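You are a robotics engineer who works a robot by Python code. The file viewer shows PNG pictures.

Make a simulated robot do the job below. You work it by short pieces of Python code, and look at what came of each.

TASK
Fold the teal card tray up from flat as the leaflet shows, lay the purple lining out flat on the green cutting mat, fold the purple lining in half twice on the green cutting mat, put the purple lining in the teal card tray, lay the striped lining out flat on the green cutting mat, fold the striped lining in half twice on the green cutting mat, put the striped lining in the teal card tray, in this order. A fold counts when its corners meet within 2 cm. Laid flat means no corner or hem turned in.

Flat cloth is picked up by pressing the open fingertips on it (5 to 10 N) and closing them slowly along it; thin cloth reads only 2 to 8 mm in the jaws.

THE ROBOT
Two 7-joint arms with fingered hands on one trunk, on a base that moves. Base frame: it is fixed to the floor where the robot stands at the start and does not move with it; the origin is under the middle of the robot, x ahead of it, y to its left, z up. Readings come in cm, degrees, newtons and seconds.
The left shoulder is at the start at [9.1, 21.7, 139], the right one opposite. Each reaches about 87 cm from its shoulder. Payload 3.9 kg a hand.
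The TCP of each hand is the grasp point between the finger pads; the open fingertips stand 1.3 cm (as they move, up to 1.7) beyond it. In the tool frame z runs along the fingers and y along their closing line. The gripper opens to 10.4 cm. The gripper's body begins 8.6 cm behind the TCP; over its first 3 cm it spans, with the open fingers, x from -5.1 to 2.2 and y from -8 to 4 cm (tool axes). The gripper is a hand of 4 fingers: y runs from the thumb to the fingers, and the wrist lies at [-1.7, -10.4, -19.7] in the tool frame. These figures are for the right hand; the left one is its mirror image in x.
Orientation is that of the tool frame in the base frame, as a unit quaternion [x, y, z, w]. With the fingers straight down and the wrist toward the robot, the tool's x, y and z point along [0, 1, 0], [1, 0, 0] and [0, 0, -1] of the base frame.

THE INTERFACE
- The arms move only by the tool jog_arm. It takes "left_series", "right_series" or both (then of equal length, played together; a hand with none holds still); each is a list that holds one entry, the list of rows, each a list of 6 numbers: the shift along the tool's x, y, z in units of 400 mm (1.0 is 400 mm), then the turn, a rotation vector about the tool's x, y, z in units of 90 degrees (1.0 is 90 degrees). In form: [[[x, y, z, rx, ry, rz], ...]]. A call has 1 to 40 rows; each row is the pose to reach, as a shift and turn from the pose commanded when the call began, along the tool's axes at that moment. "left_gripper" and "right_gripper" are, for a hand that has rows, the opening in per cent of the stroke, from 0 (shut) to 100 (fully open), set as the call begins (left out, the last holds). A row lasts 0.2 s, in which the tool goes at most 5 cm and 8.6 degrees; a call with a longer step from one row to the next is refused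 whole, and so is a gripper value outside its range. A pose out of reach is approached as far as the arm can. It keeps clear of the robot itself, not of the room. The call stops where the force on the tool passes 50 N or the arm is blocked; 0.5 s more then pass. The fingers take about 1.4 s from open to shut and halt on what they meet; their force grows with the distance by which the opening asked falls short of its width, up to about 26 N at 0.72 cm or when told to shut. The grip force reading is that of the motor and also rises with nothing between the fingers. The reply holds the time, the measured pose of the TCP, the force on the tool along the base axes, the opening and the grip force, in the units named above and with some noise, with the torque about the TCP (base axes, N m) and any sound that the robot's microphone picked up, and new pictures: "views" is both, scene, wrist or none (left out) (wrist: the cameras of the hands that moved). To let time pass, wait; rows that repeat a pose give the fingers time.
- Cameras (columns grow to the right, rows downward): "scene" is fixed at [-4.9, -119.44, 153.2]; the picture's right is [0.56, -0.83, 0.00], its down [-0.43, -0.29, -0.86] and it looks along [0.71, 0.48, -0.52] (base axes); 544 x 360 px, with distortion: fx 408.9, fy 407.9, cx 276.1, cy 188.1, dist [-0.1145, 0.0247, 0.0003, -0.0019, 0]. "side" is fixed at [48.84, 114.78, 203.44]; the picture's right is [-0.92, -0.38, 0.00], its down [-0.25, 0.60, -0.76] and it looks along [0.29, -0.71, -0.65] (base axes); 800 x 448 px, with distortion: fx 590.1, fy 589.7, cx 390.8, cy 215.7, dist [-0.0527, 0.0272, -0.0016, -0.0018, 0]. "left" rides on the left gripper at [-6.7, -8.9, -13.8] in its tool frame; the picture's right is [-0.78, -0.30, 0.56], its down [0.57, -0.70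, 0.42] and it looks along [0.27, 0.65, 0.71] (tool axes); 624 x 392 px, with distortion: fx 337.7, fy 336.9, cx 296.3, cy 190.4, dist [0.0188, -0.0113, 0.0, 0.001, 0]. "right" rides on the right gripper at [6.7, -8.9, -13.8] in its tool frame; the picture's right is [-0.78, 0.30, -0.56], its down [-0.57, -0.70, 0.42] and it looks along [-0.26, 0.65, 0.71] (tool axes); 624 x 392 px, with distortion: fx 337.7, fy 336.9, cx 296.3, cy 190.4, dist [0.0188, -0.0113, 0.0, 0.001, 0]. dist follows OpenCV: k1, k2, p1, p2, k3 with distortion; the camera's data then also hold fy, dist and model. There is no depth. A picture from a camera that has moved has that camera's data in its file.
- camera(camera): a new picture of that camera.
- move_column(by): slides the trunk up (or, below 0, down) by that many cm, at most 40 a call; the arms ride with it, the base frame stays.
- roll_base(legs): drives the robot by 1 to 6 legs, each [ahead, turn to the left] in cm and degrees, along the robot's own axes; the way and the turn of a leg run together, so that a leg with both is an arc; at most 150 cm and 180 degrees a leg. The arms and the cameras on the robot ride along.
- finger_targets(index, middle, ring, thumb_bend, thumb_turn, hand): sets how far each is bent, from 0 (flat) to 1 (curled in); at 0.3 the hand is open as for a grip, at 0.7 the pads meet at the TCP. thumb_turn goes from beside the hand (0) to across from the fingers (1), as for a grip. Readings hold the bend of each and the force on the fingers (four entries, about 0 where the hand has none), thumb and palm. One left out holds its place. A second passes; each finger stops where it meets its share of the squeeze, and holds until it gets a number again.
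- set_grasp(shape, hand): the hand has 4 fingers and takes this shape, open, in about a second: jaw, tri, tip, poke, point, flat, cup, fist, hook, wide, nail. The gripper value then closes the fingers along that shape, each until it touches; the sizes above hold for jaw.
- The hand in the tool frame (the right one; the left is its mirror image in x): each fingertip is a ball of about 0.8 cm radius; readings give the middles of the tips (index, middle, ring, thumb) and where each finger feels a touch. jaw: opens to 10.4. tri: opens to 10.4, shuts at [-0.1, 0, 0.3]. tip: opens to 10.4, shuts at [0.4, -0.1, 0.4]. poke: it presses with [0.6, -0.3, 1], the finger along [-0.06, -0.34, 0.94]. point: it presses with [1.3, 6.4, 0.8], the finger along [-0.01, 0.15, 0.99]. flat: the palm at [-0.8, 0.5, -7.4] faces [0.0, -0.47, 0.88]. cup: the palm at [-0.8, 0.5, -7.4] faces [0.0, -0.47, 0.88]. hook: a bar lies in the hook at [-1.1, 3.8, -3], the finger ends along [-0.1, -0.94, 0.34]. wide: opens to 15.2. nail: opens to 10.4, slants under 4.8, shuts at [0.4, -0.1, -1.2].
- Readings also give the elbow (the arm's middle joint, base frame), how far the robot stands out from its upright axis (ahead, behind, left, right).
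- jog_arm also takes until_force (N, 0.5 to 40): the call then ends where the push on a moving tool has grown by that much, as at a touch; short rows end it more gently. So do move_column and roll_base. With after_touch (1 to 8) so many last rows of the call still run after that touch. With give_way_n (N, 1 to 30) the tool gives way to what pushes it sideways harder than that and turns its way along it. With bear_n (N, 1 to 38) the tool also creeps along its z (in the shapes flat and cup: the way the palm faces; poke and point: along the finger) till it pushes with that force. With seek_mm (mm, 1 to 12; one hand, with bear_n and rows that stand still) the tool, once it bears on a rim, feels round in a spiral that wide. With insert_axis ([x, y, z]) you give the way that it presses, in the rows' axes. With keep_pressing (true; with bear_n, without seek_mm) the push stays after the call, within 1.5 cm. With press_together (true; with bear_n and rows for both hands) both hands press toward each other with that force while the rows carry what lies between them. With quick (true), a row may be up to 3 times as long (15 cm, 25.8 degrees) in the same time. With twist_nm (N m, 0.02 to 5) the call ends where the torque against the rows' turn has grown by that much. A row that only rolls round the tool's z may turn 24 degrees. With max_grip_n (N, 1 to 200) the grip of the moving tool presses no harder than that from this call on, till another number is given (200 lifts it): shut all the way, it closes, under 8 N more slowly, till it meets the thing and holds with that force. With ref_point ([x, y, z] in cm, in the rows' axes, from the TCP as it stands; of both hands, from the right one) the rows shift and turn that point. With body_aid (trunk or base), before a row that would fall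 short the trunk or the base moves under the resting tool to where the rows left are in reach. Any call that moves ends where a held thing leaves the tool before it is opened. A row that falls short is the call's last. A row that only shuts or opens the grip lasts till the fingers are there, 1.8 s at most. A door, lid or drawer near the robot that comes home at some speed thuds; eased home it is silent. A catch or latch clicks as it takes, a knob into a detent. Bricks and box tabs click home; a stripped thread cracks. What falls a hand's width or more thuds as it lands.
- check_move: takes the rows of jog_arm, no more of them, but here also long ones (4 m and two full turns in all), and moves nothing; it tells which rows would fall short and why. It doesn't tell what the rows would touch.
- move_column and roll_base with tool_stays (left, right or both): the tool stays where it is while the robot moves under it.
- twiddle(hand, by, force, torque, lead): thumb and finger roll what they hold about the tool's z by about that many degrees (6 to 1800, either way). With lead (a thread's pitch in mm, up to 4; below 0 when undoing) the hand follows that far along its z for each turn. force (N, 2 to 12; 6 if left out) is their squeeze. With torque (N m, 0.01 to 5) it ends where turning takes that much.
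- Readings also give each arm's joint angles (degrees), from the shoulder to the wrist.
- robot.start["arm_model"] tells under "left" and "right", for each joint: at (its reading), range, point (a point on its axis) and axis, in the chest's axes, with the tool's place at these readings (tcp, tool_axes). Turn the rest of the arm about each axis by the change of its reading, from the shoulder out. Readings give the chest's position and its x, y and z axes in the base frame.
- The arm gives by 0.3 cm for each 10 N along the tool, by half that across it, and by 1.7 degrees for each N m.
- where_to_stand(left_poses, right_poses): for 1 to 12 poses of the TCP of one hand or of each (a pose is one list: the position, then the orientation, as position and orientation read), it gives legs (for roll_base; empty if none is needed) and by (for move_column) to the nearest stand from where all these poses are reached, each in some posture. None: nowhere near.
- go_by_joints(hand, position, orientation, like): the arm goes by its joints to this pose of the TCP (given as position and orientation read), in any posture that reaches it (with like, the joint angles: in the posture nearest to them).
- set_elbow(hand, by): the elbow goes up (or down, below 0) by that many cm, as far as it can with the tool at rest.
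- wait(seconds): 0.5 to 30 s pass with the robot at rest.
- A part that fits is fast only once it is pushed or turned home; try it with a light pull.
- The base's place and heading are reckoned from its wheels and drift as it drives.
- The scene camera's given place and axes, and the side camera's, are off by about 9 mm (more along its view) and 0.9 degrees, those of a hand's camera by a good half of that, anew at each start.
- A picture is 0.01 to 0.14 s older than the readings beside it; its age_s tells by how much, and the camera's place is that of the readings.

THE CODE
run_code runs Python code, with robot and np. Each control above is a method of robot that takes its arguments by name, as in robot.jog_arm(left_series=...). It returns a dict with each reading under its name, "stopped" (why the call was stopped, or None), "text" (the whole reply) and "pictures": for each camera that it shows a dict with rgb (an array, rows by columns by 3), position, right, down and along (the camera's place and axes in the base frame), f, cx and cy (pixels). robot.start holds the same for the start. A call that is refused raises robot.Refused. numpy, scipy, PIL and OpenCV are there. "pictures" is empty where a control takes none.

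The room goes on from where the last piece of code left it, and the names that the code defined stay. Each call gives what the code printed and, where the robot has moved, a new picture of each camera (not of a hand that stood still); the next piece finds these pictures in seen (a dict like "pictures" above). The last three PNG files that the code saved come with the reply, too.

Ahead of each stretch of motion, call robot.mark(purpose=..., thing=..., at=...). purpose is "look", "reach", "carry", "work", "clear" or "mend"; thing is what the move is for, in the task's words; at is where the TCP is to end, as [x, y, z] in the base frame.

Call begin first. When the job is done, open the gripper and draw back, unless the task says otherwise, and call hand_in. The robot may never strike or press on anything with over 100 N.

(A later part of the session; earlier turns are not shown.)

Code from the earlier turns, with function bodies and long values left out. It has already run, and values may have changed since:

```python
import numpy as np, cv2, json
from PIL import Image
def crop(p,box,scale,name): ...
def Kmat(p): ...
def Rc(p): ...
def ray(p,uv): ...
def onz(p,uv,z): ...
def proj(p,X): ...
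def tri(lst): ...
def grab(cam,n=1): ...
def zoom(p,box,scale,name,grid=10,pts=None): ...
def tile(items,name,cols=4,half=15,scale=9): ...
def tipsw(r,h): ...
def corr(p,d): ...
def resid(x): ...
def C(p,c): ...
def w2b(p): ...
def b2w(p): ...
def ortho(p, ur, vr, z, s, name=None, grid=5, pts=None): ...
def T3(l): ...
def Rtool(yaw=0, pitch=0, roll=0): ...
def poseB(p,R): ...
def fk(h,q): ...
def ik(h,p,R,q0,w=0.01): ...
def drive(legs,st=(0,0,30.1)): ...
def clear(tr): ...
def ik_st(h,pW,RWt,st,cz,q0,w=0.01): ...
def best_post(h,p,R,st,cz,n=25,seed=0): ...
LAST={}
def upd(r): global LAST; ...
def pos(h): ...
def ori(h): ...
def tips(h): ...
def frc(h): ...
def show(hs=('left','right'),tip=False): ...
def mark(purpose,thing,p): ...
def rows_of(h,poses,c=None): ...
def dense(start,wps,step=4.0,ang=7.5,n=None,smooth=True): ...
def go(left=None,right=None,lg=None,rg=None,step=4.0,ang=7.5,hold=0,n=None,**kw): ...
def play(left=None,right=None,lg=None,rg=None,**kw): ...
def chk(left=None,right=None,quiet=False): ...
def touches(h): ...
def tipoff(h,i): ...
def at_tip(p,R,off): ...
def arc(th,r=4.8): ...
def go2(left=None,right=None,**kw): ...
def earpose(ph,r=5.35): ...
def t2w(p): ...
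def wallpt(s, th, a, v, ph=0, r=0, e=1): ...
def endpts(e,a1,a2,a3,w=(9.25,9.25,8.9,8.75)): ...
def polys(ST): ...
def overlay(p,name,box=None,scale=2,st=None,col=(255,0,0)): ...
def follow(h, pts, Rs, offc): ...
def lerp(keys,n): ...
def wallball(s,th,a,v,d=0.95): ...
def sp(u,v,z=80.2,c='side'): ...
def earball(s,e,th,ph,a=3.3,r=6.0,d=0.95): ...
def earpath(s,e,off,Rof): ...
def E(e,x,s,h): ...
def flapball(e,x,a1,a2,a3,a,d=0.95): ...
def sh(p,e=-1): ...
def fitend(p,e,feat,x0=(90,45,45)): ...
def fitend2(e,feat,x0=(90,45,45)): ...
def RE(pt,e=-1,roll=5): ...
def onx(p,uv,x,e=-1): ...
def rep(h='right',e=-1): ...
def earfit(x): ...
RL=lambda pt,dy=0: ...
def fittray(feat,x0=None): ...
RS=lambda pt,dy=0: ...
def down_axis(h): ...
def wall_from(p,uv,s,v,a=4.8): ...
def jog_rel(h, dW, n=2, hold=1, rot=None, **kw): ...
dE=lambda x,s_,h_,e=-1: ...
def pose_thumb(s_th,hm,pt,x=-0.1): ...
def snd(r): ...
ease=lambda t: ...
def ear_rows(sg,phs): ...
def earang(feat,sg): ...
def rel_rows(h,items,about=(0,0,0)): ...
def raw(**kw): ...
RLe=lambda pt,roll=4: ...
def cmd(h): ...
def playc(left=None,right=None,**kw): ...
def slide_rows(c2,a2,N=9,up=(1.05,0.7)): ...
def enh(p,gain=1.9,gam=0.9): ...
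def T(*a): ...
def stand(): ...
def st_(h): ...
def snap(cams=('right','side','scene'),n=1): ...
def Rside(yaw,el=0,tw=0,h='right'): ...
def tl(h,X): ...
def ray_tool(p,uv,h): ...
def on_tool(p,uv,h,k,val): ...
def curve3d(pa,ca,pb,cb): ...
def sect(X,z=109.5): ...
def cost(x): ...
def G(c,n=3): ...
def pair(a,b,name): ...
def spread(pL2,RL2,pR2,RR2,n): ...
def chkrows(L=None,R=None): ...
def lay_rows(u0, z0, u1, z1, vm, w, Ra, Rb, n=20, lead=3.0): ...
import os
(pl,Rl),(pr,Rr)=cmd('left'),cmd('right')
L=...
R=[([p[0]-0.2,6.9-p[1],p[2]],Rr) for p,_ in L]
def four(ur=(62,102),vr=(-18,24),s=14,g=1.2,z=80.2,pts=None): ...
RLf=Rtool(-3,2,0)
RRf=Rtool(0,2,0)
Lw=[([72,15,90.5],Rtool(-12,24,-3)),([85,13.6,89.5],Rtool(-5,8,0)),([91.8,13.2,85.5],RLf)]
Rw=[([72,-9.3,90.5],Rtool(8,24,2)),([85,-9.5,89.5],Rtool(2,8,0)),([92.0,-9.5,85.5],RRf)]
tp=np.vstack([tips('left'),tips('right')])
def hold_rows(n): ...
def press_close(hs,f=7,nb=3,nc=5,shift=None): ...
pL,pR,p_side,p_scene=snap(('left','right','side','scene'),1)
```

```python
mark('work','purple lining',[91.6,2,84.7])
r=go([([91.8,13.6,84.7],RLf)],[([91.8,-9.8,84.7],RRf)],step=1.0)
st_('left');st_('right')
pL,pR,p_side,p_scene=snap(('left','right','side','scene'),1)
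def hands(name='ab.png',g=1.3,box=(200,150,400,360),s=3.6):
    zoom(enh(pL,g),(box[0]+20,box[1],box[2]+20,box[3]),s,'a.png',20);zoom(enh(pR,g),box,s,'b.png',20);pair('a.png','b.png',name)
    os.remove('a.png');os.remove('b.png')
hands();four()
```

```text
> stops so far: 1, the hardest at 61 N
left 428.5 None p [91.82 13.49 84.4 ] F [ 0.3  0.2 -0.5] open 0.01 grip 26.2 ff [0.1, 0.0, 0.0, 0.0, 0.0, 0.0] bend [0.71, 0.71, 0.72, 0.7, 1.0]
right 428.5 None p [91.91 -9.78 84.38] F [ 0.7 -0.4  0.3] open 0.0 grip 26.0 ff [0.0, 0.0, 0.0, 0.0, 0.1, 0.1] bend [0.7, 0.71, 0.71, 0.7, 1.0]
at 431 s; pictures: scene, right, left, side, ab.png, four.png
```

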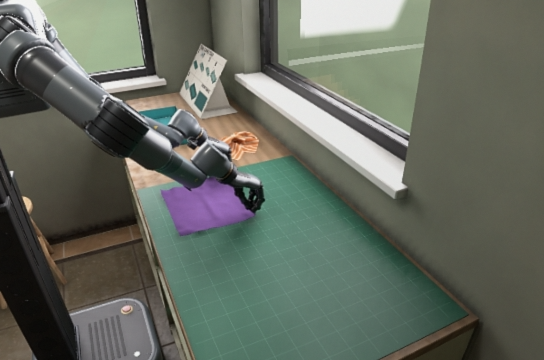

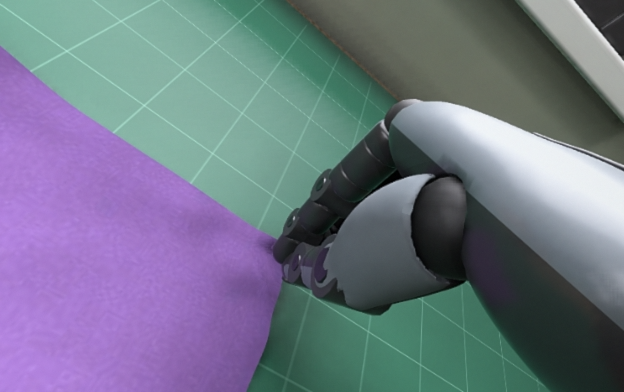

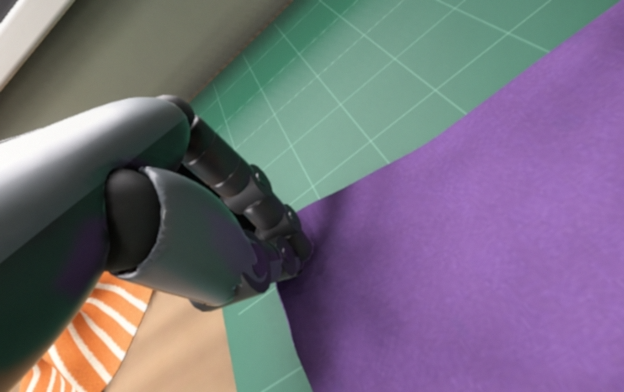

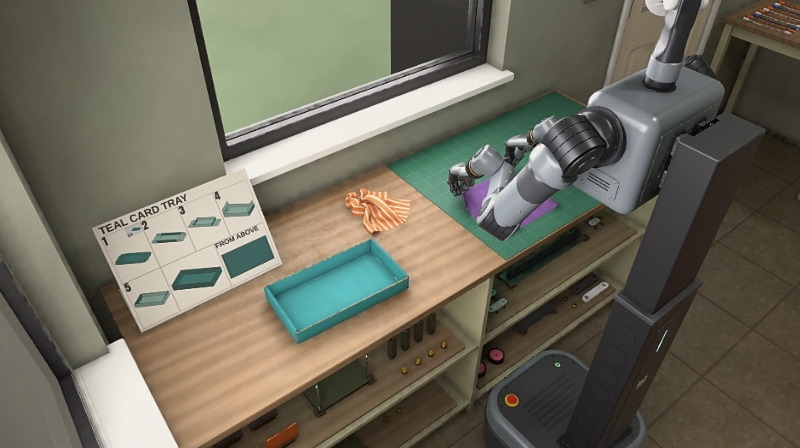

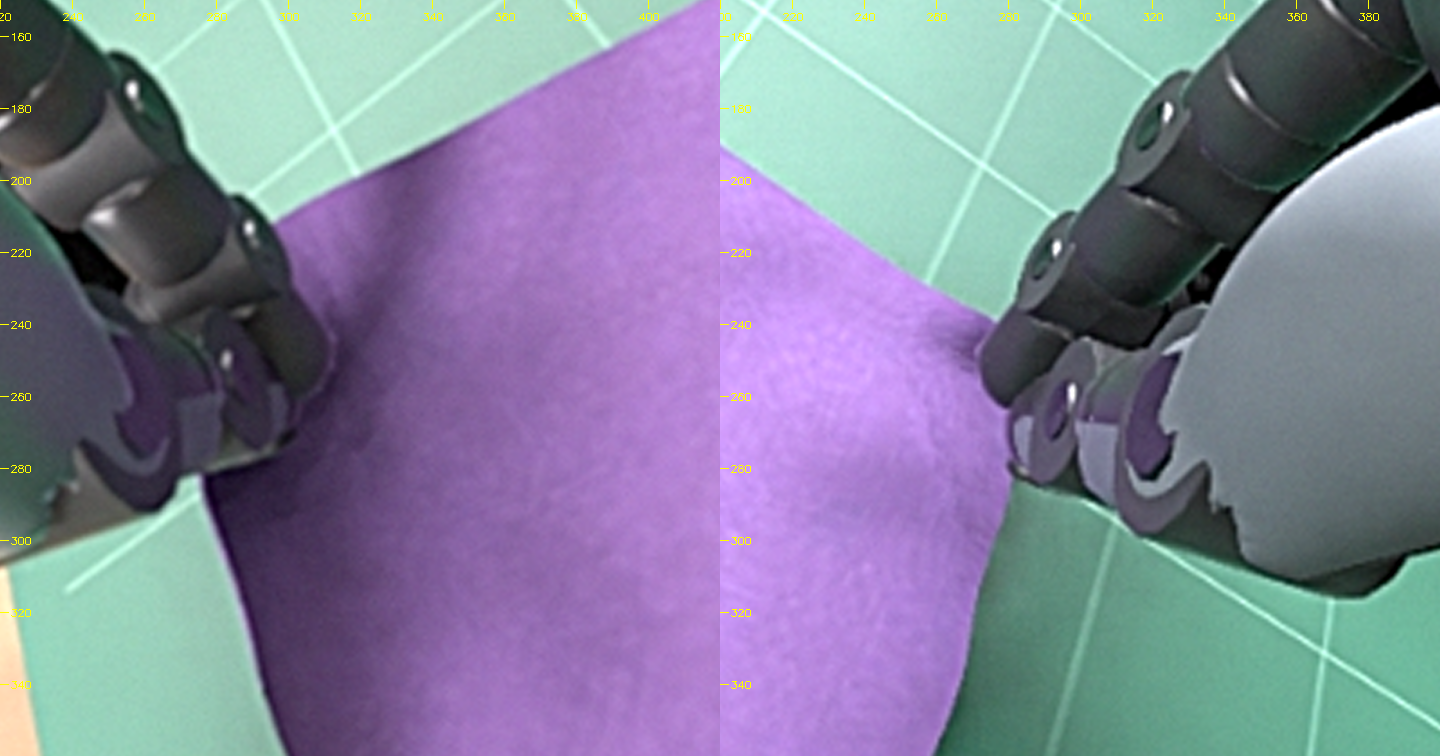

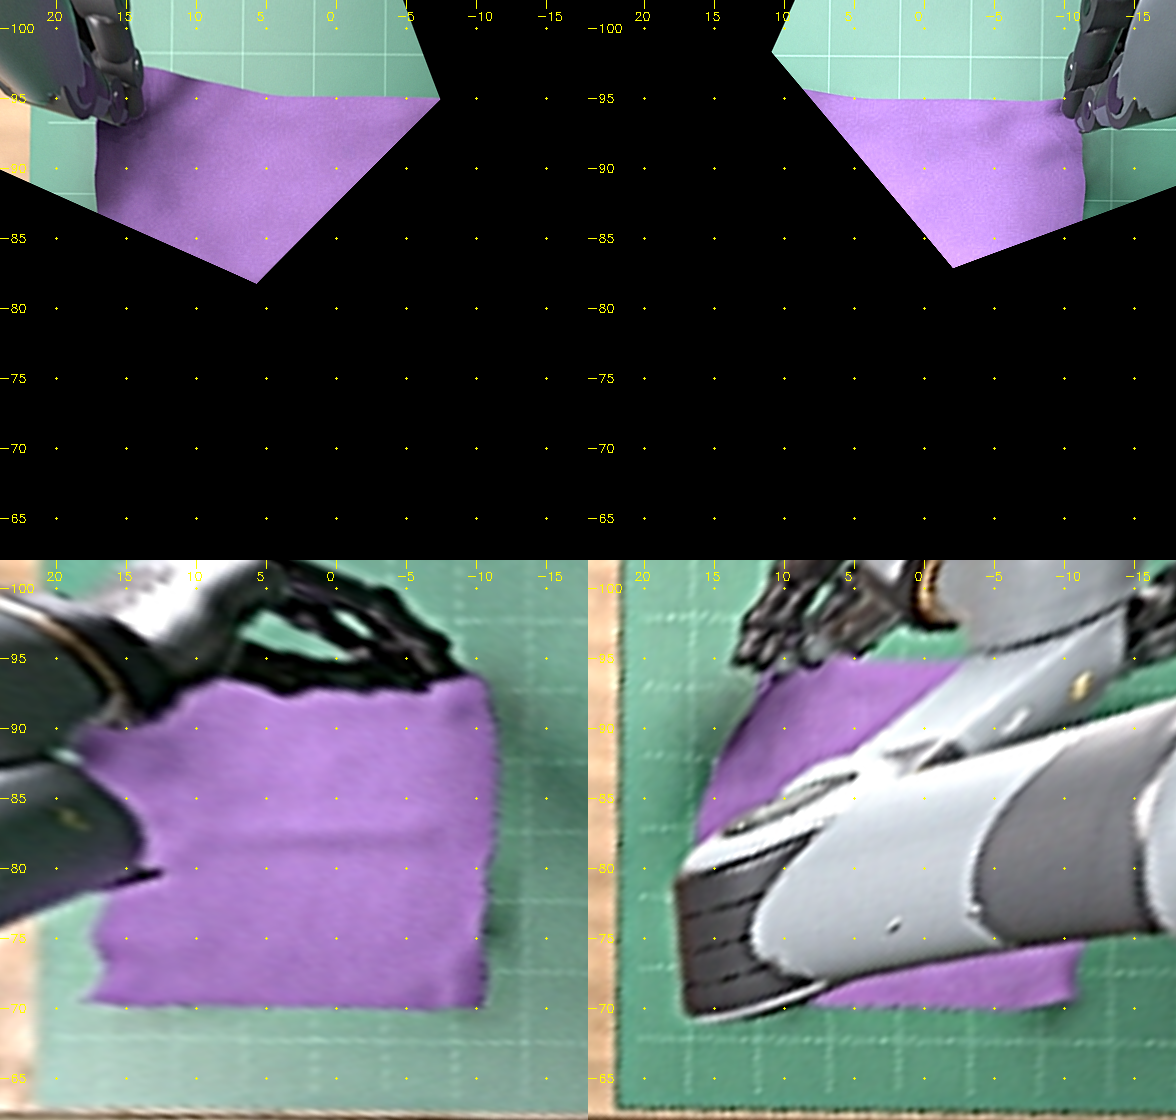

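```python
p_side,p_scene=snap(('side','scene'),4)
zoom(enh(p_scene,1.6),(215,170,280,235),12,'c.png',10)
zoom(enh(p_side,1.4),(440,160,500,225),12,'s.png',10)
pair('c.png','s.png','sc.png')
```

```text
at 437 s; pictures: c.png, s.png, sc.png
```

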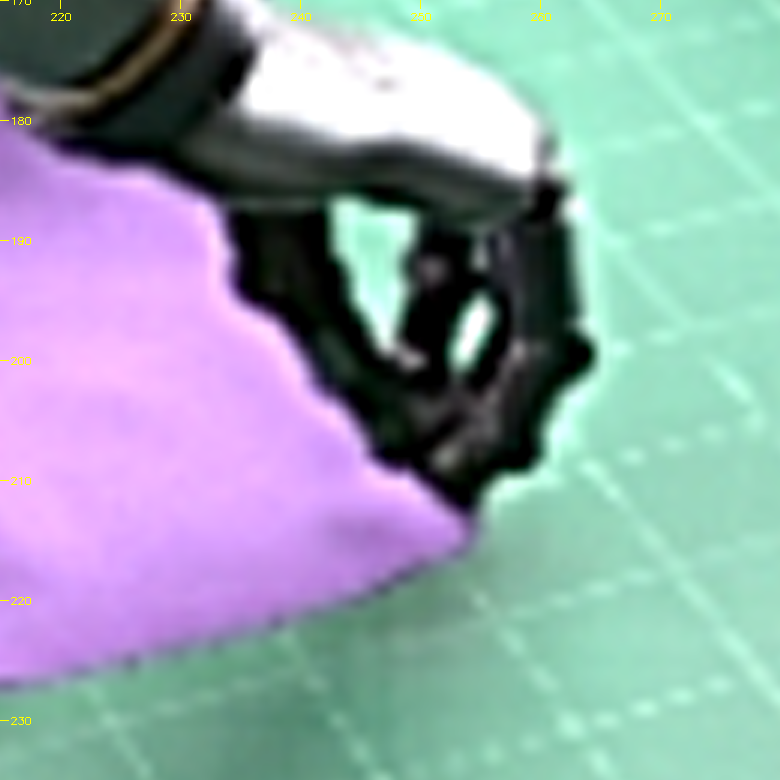

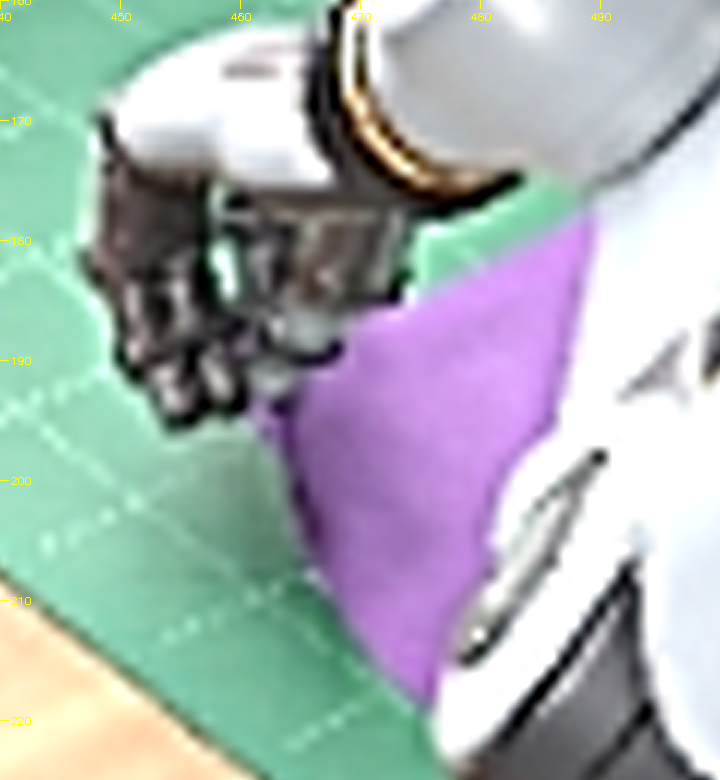

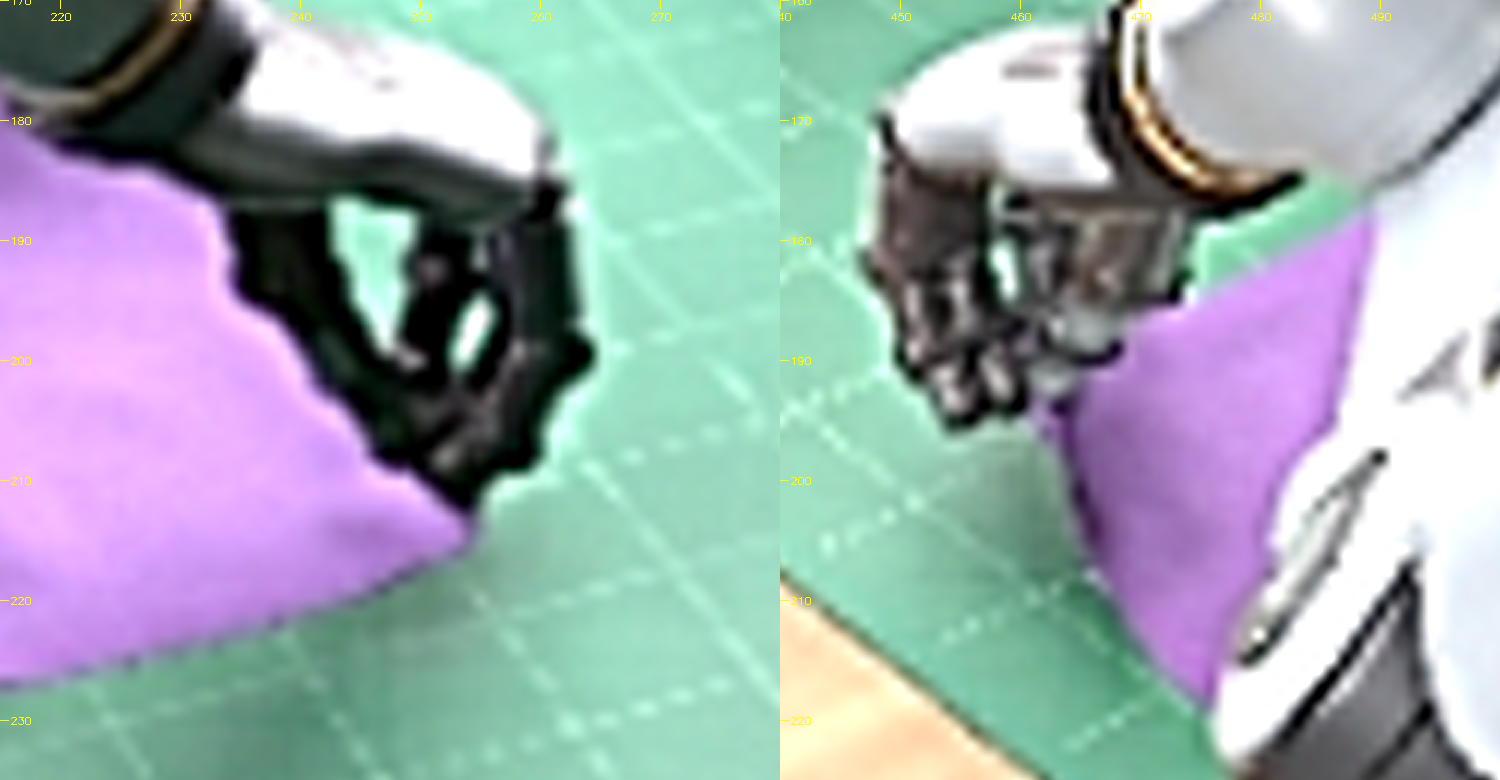

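```python
RRf=Rtool(0,-1.5,0)
mark('mend','purple lining',[92.2,-9.9,81.6])
r=go(right=[([93.2,-9.8,84.6],RRf),([94.0,-9.8,83.8],RRf)],rg=41,step=0.6)
pR=G('right',1);p_scene=G('scene',2)
ortho(enh(pR,1.2),(84,102),(-18,0),80.2,30,'a.png',2,pts=np.array(tips('right')))
zoom(enh(p_scene,1.6),(225,185,275,235),11,'c.png',10);pair('a.png','c.png','sc.png');os.remove('a.png');os.remove('c.png')
```

```text
> stops so far: 1, the hardest at 61 N
at 439 s; pictures: scene, right, side, sc.png
```

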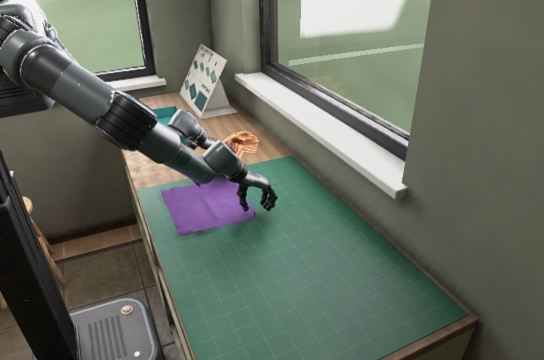

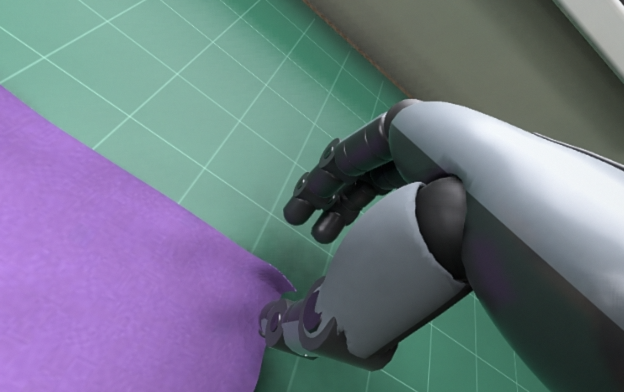

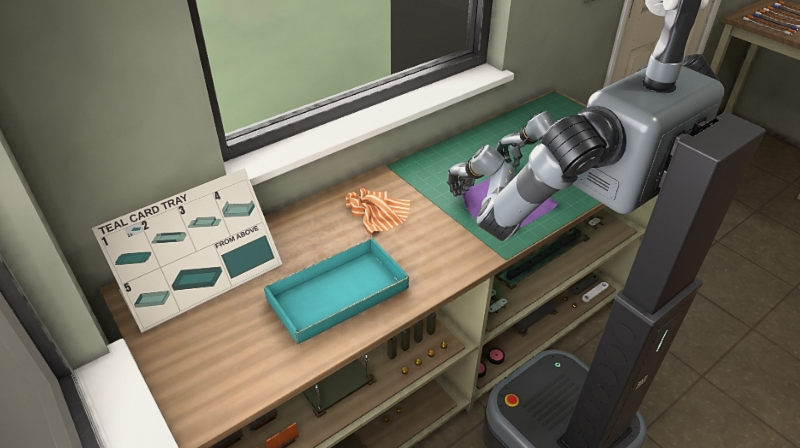

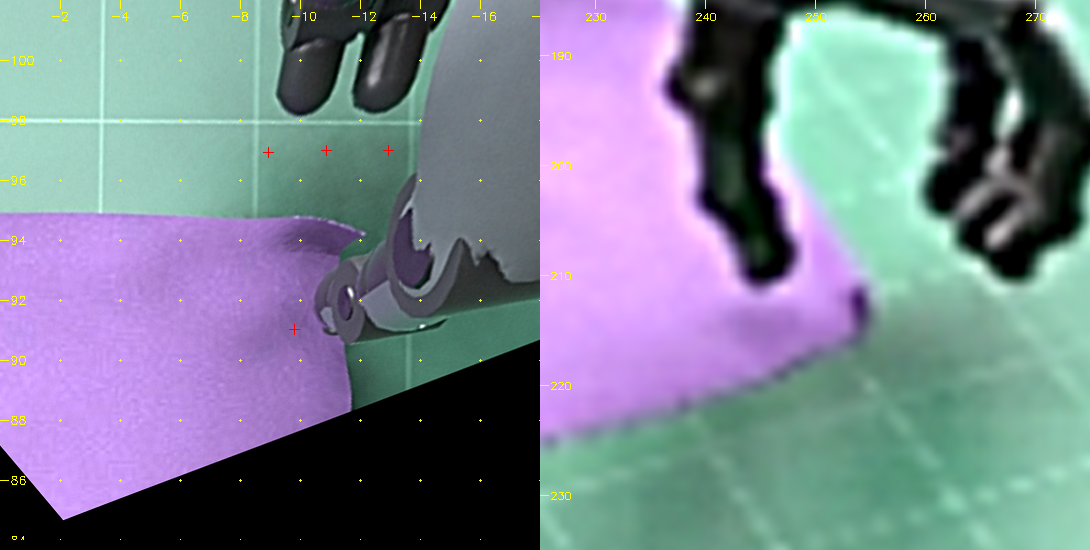

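```python
r=go(right=[([93.9,-9.6,81.7],RRf)],step=1.1)
press_close(('right',),shift=-1.8,nc=6)
pR=G('right',1);zoom(enh(pR,1.3),(200,150,400,360),4,'r0.png',20)
p,R_=cmd('right')
mark('work','purple lining',[91.8,-9.6,84.6])
r=go(right=[([91.8,-9.6,84.6],RRf)],step=1.0)
pL,pR,p_side,p_scene=snap(('left','right','side','scene'),1)
hands();four()
```

```text
> stops so far: 1, the hardest at 61 N
  > stops so far: 1, the hardest at 61 N
right 440.8 None p [93.91 -9.66 81.68] F [1.3 0.4 4.3] open 4.38 grip 0.2 ff [0.0, 4.5, 0.0, 0.1, 0.1, 0.0] bend [0.54, 0.54, 0.54, 0.53, 1.0]
  > stops so far: 1, the hardest at 61 N
right 442.5 None p [92.2  -9.59 81.63] F [2.7 0.2 5.9] open 1.16 grip 0.1 ff [5.6, 0.0, 0.0, 0.0, 0.0, 0.0] bend [0.6, 0.69, 0.69, 0.66, 1.0]
  > stops so far: 1, the hardest at 61 N
at 447 s; pictures: scene, right, side, r0.png, ab.png, four.png
```

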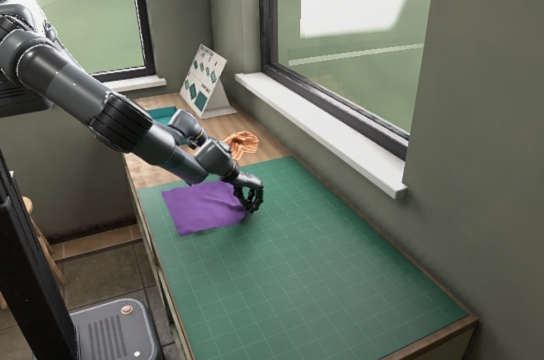

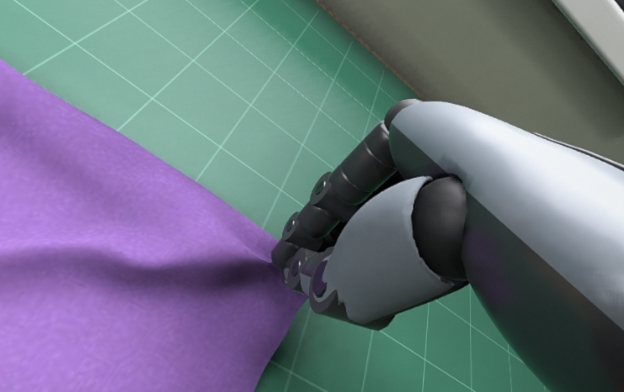

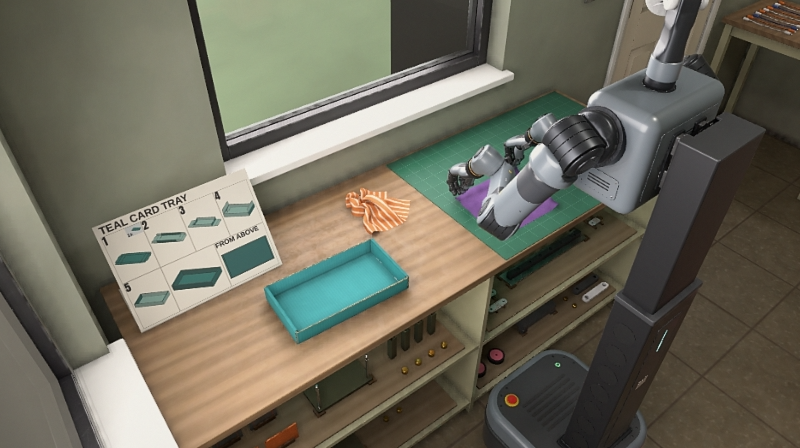

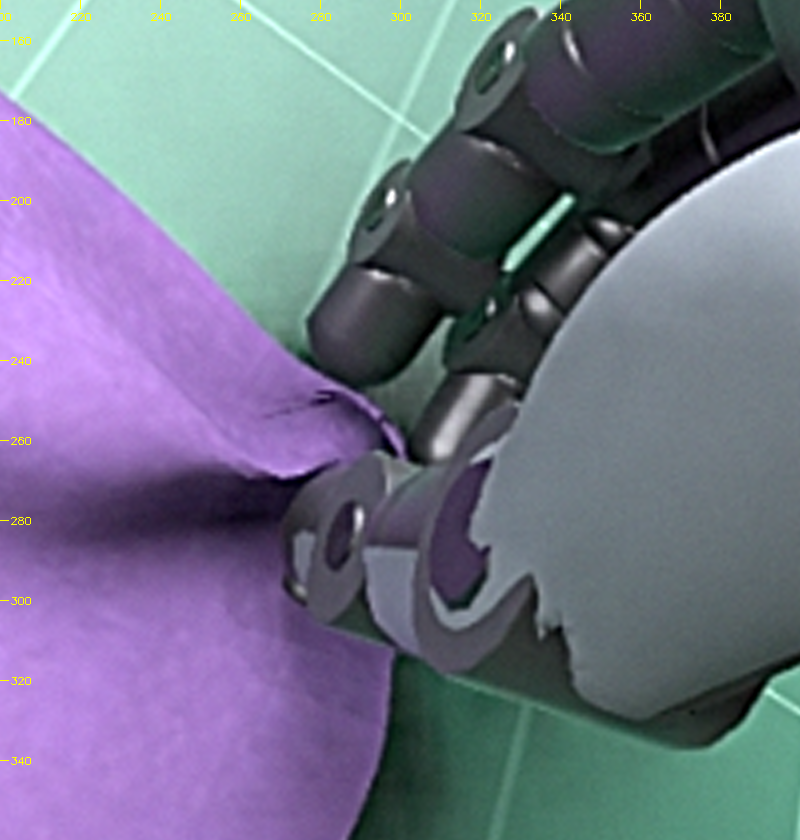

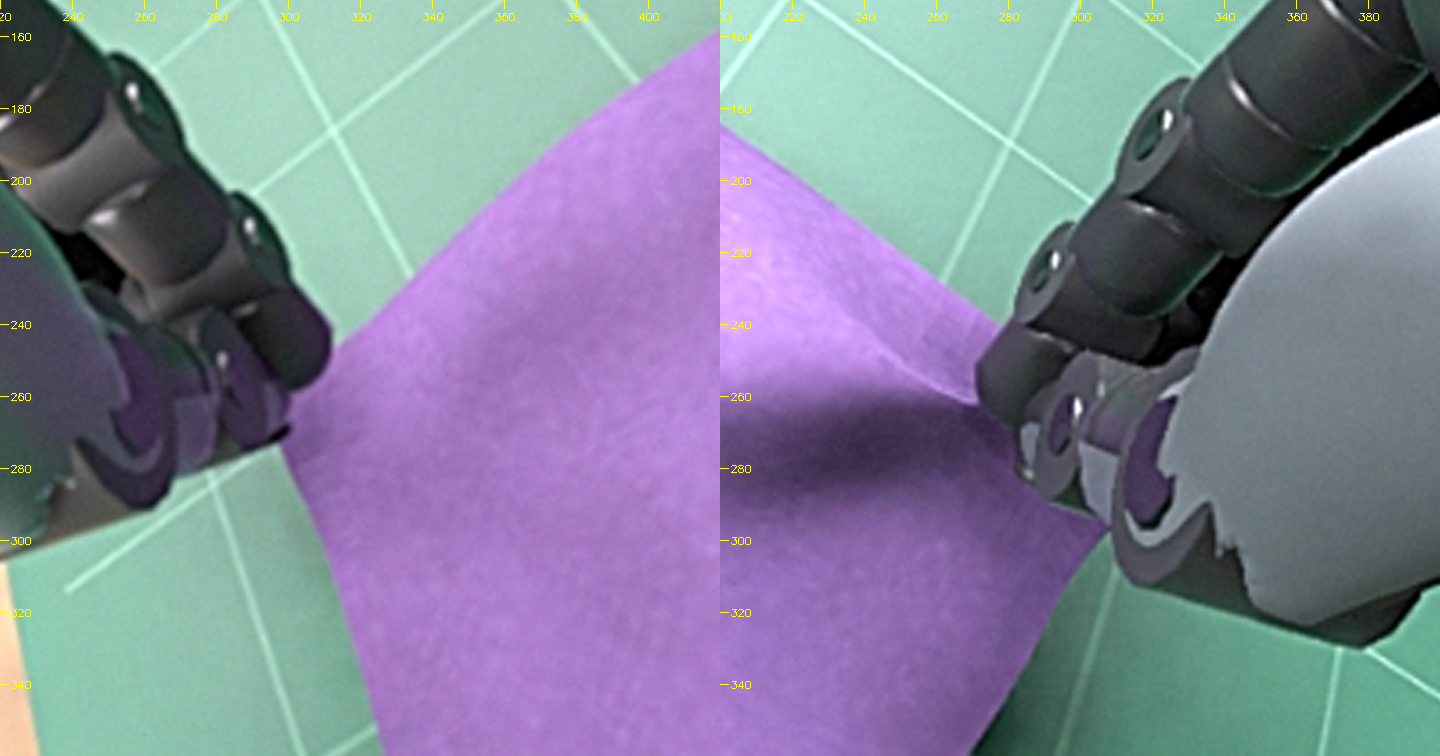

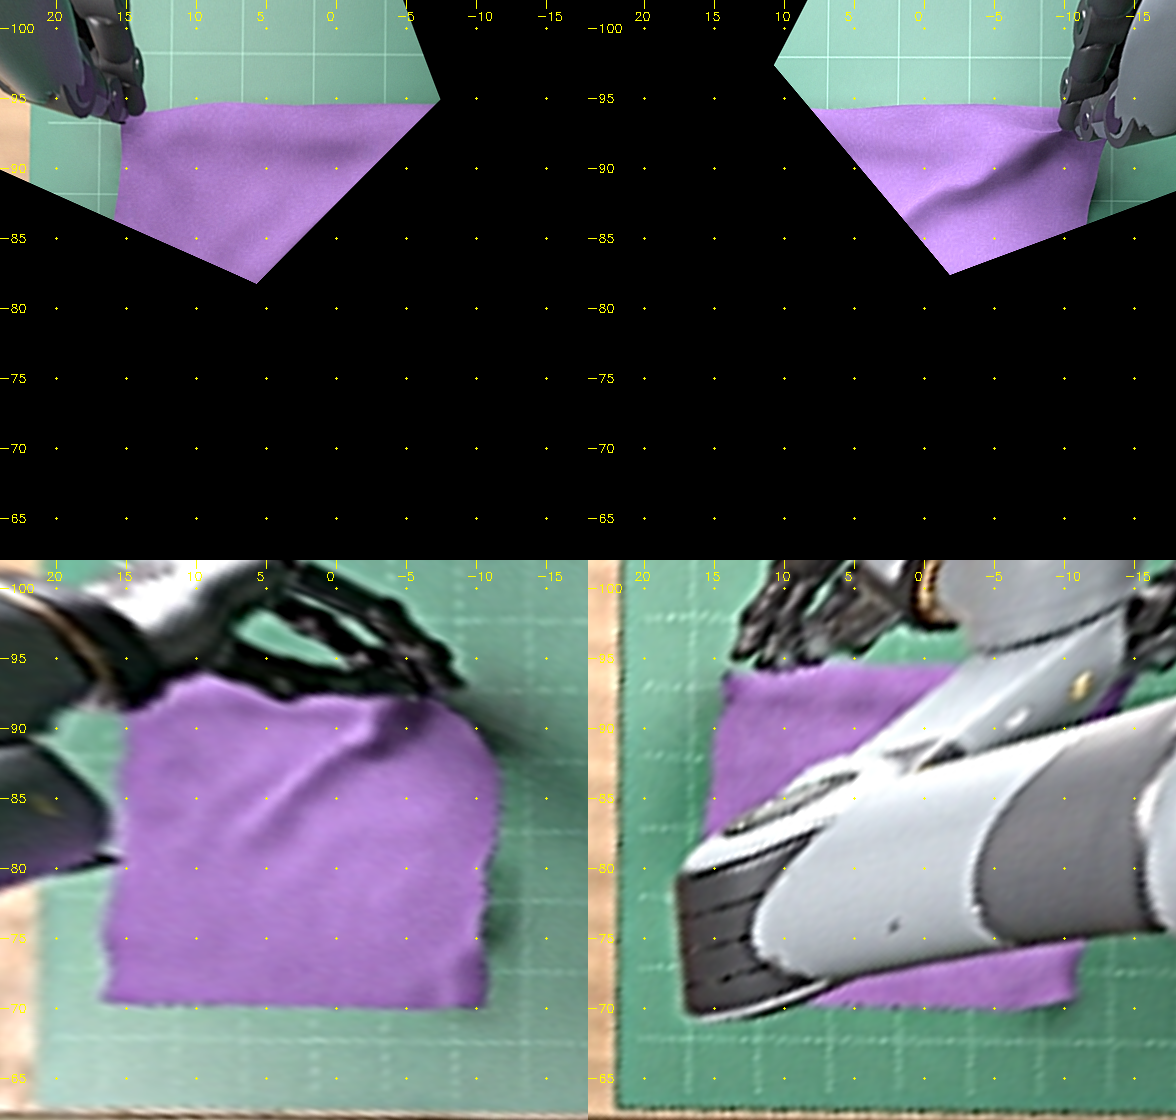

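```python
RLf=Rtool(-2,-1.0,-1)
mark('mend','purple lining',[91,13.6,81.6])
r=go(left=[([92.6,13.5,83.4],RLf)],lg=41,step=0.5,hold=1)
pL=G('left',1);p_side=G('side',3)
ortho(enh(pL,1.2),(84,102),(4,22),80.2,30,'a.png',2,pts=np.array(tips('left')))
ortho(enh(p_side,1.2),(84,102),(4,22),80.2,30,'c.png',2,pts=np.array(tips('left')));pair('a.png','c.png','sc.png');os.remove('a.png');os.remove('c.png')
```

```text
> stops so far: 1, the hardest at 61 N
at 449 s; pictures: scene, left, side, sc.png
```

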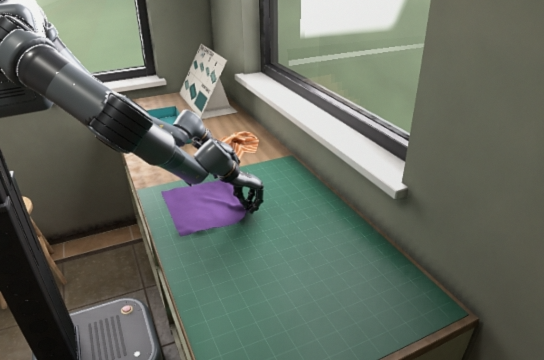

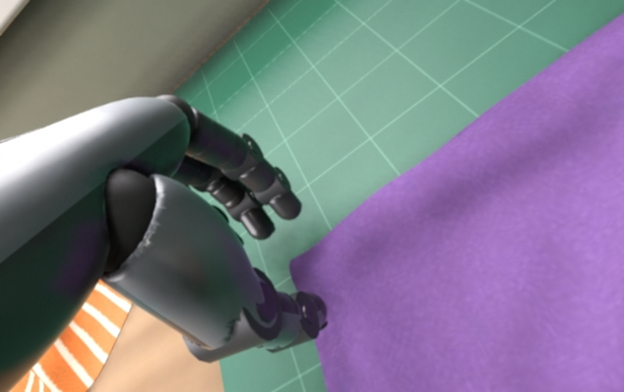

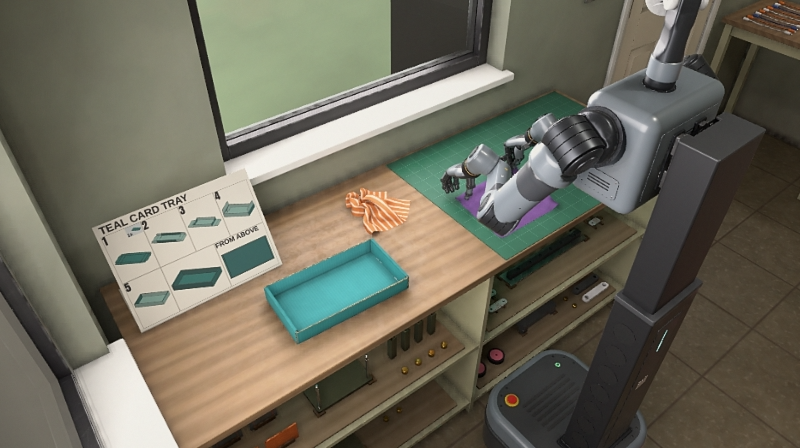

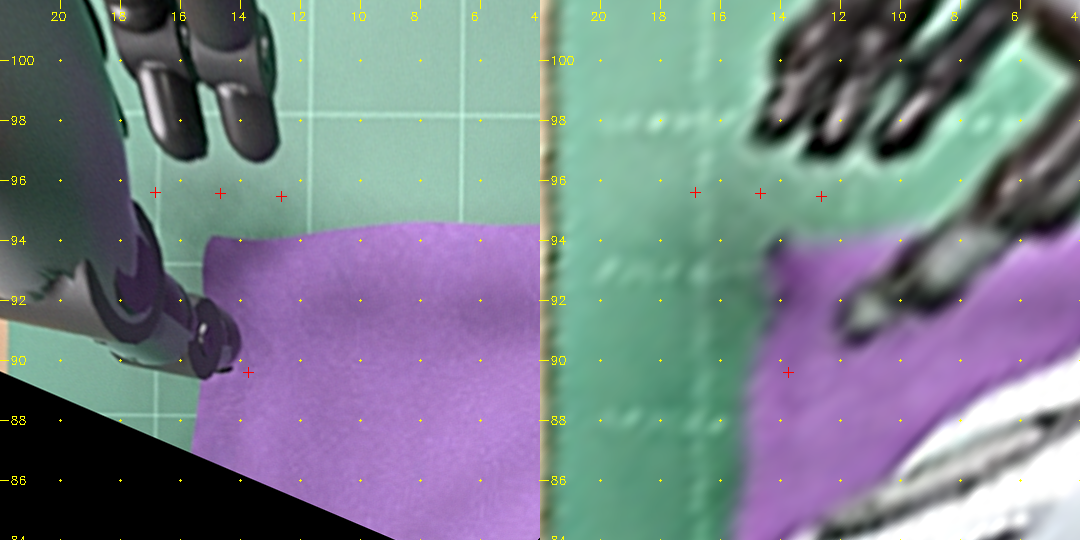

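```python
r=go(left=[([92.65,13.4,81.65],RLf)],step=1.0)
press_close(('left',),f=4,nb=2,shift=-1.2,nc=9)
pL=G('left',1);zoom(enh(pL,1.3),(220,150,420,360),4,'l.png',20)
```

```text
> stops so far: 1, the hardest at 61 N
  > stops so far: 1, the hardest at 61 N
left 451.2 None p [92.72 13.49 81.64] F [0.4 1.9 4.8] open 4.25 grip 0.1 ff [3.8, 0.9, 0.0, 0.0, 0.1, 0.0] bend [0.54, 0.54, 0.54, 0.52, 1.0]
  > stops so far: 1, the hardest at 61 N
left 453.5 None p [91.59 13.31 81.72] F [ 0.3 -0.2  4.7] open 0.01 grip 18.1 ff [0.0, 2.0, 0.1, 0.1, 0.0, 0.1] bend [0.69, 0.7, 0.72, 0.7, 1.0]
at 454 s; pictures: scene, left, side, l.png
```

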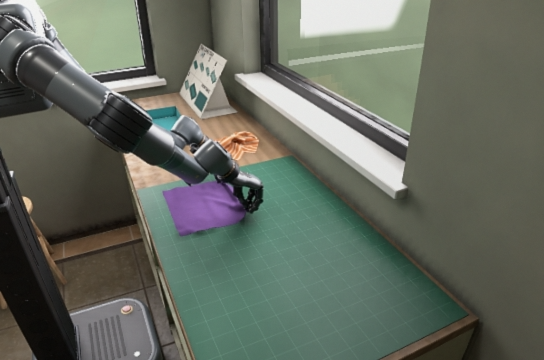

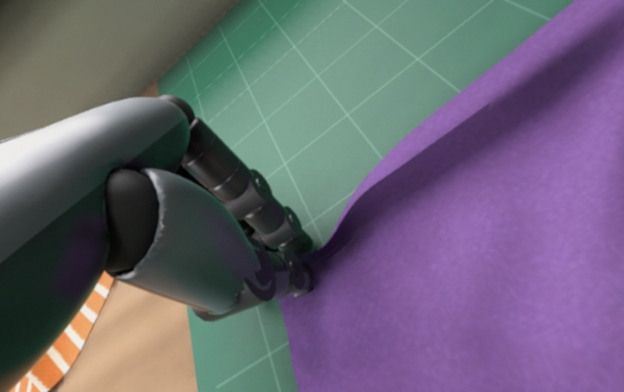

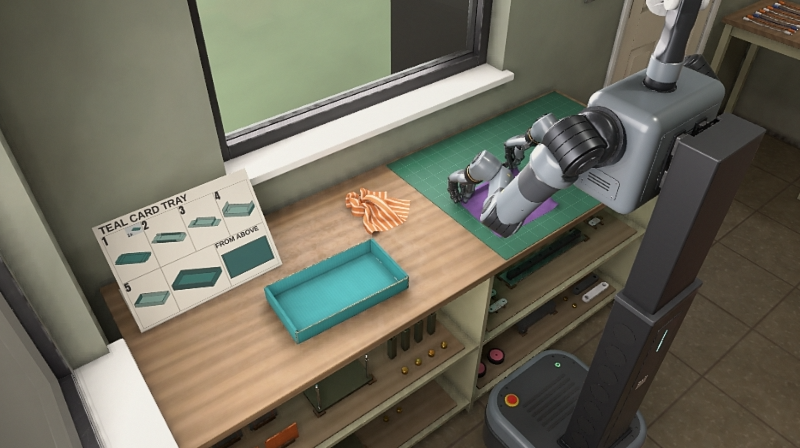

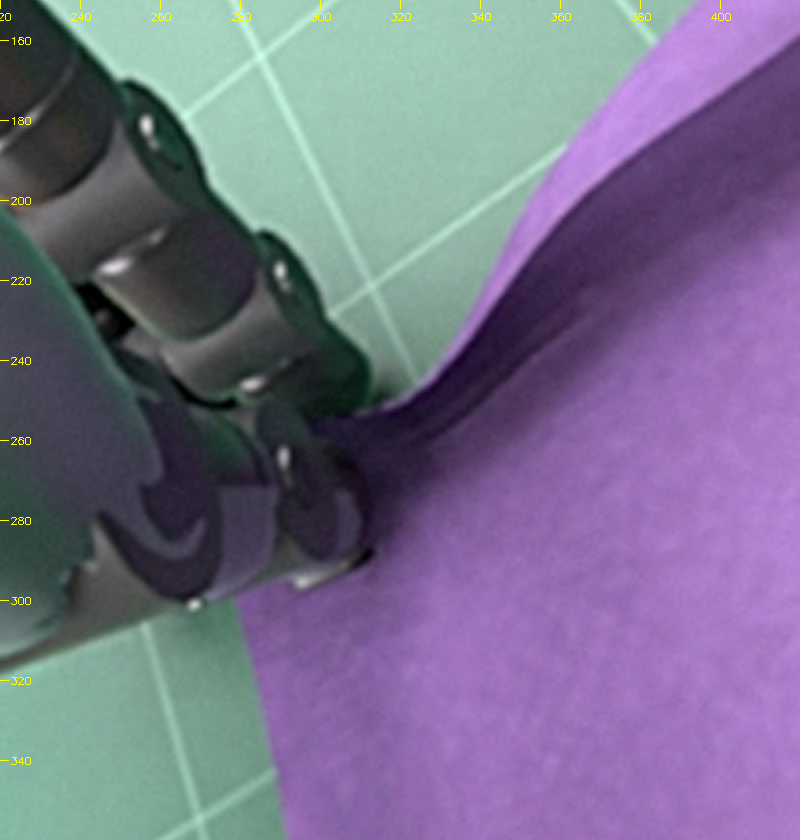

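```python
mark('work','purple lining',[72,2,82.7])
RLa=Rtool(-3,6,-1);RRa=Rtool(2,6,0)
r=go([([91.4,13.3,83.2],RLf),([90.8,13.3,85.6],RLf),([87.5,13.4,89.0],RLa)],[([91.6,-9.6,84.9],RRf),([90.8,-9.5,86],RRf),([87.5,-9.4,89.0],RRa)],step=1.2)
pL,pR,p_side,p_scene=snap(('left','right','side','scene'),1)
hands();four()
```

```text
> stops so far: 1, the hardest at 61 N
at 458 s; pictures: scene, right, left, side, ab.png, four.png
```

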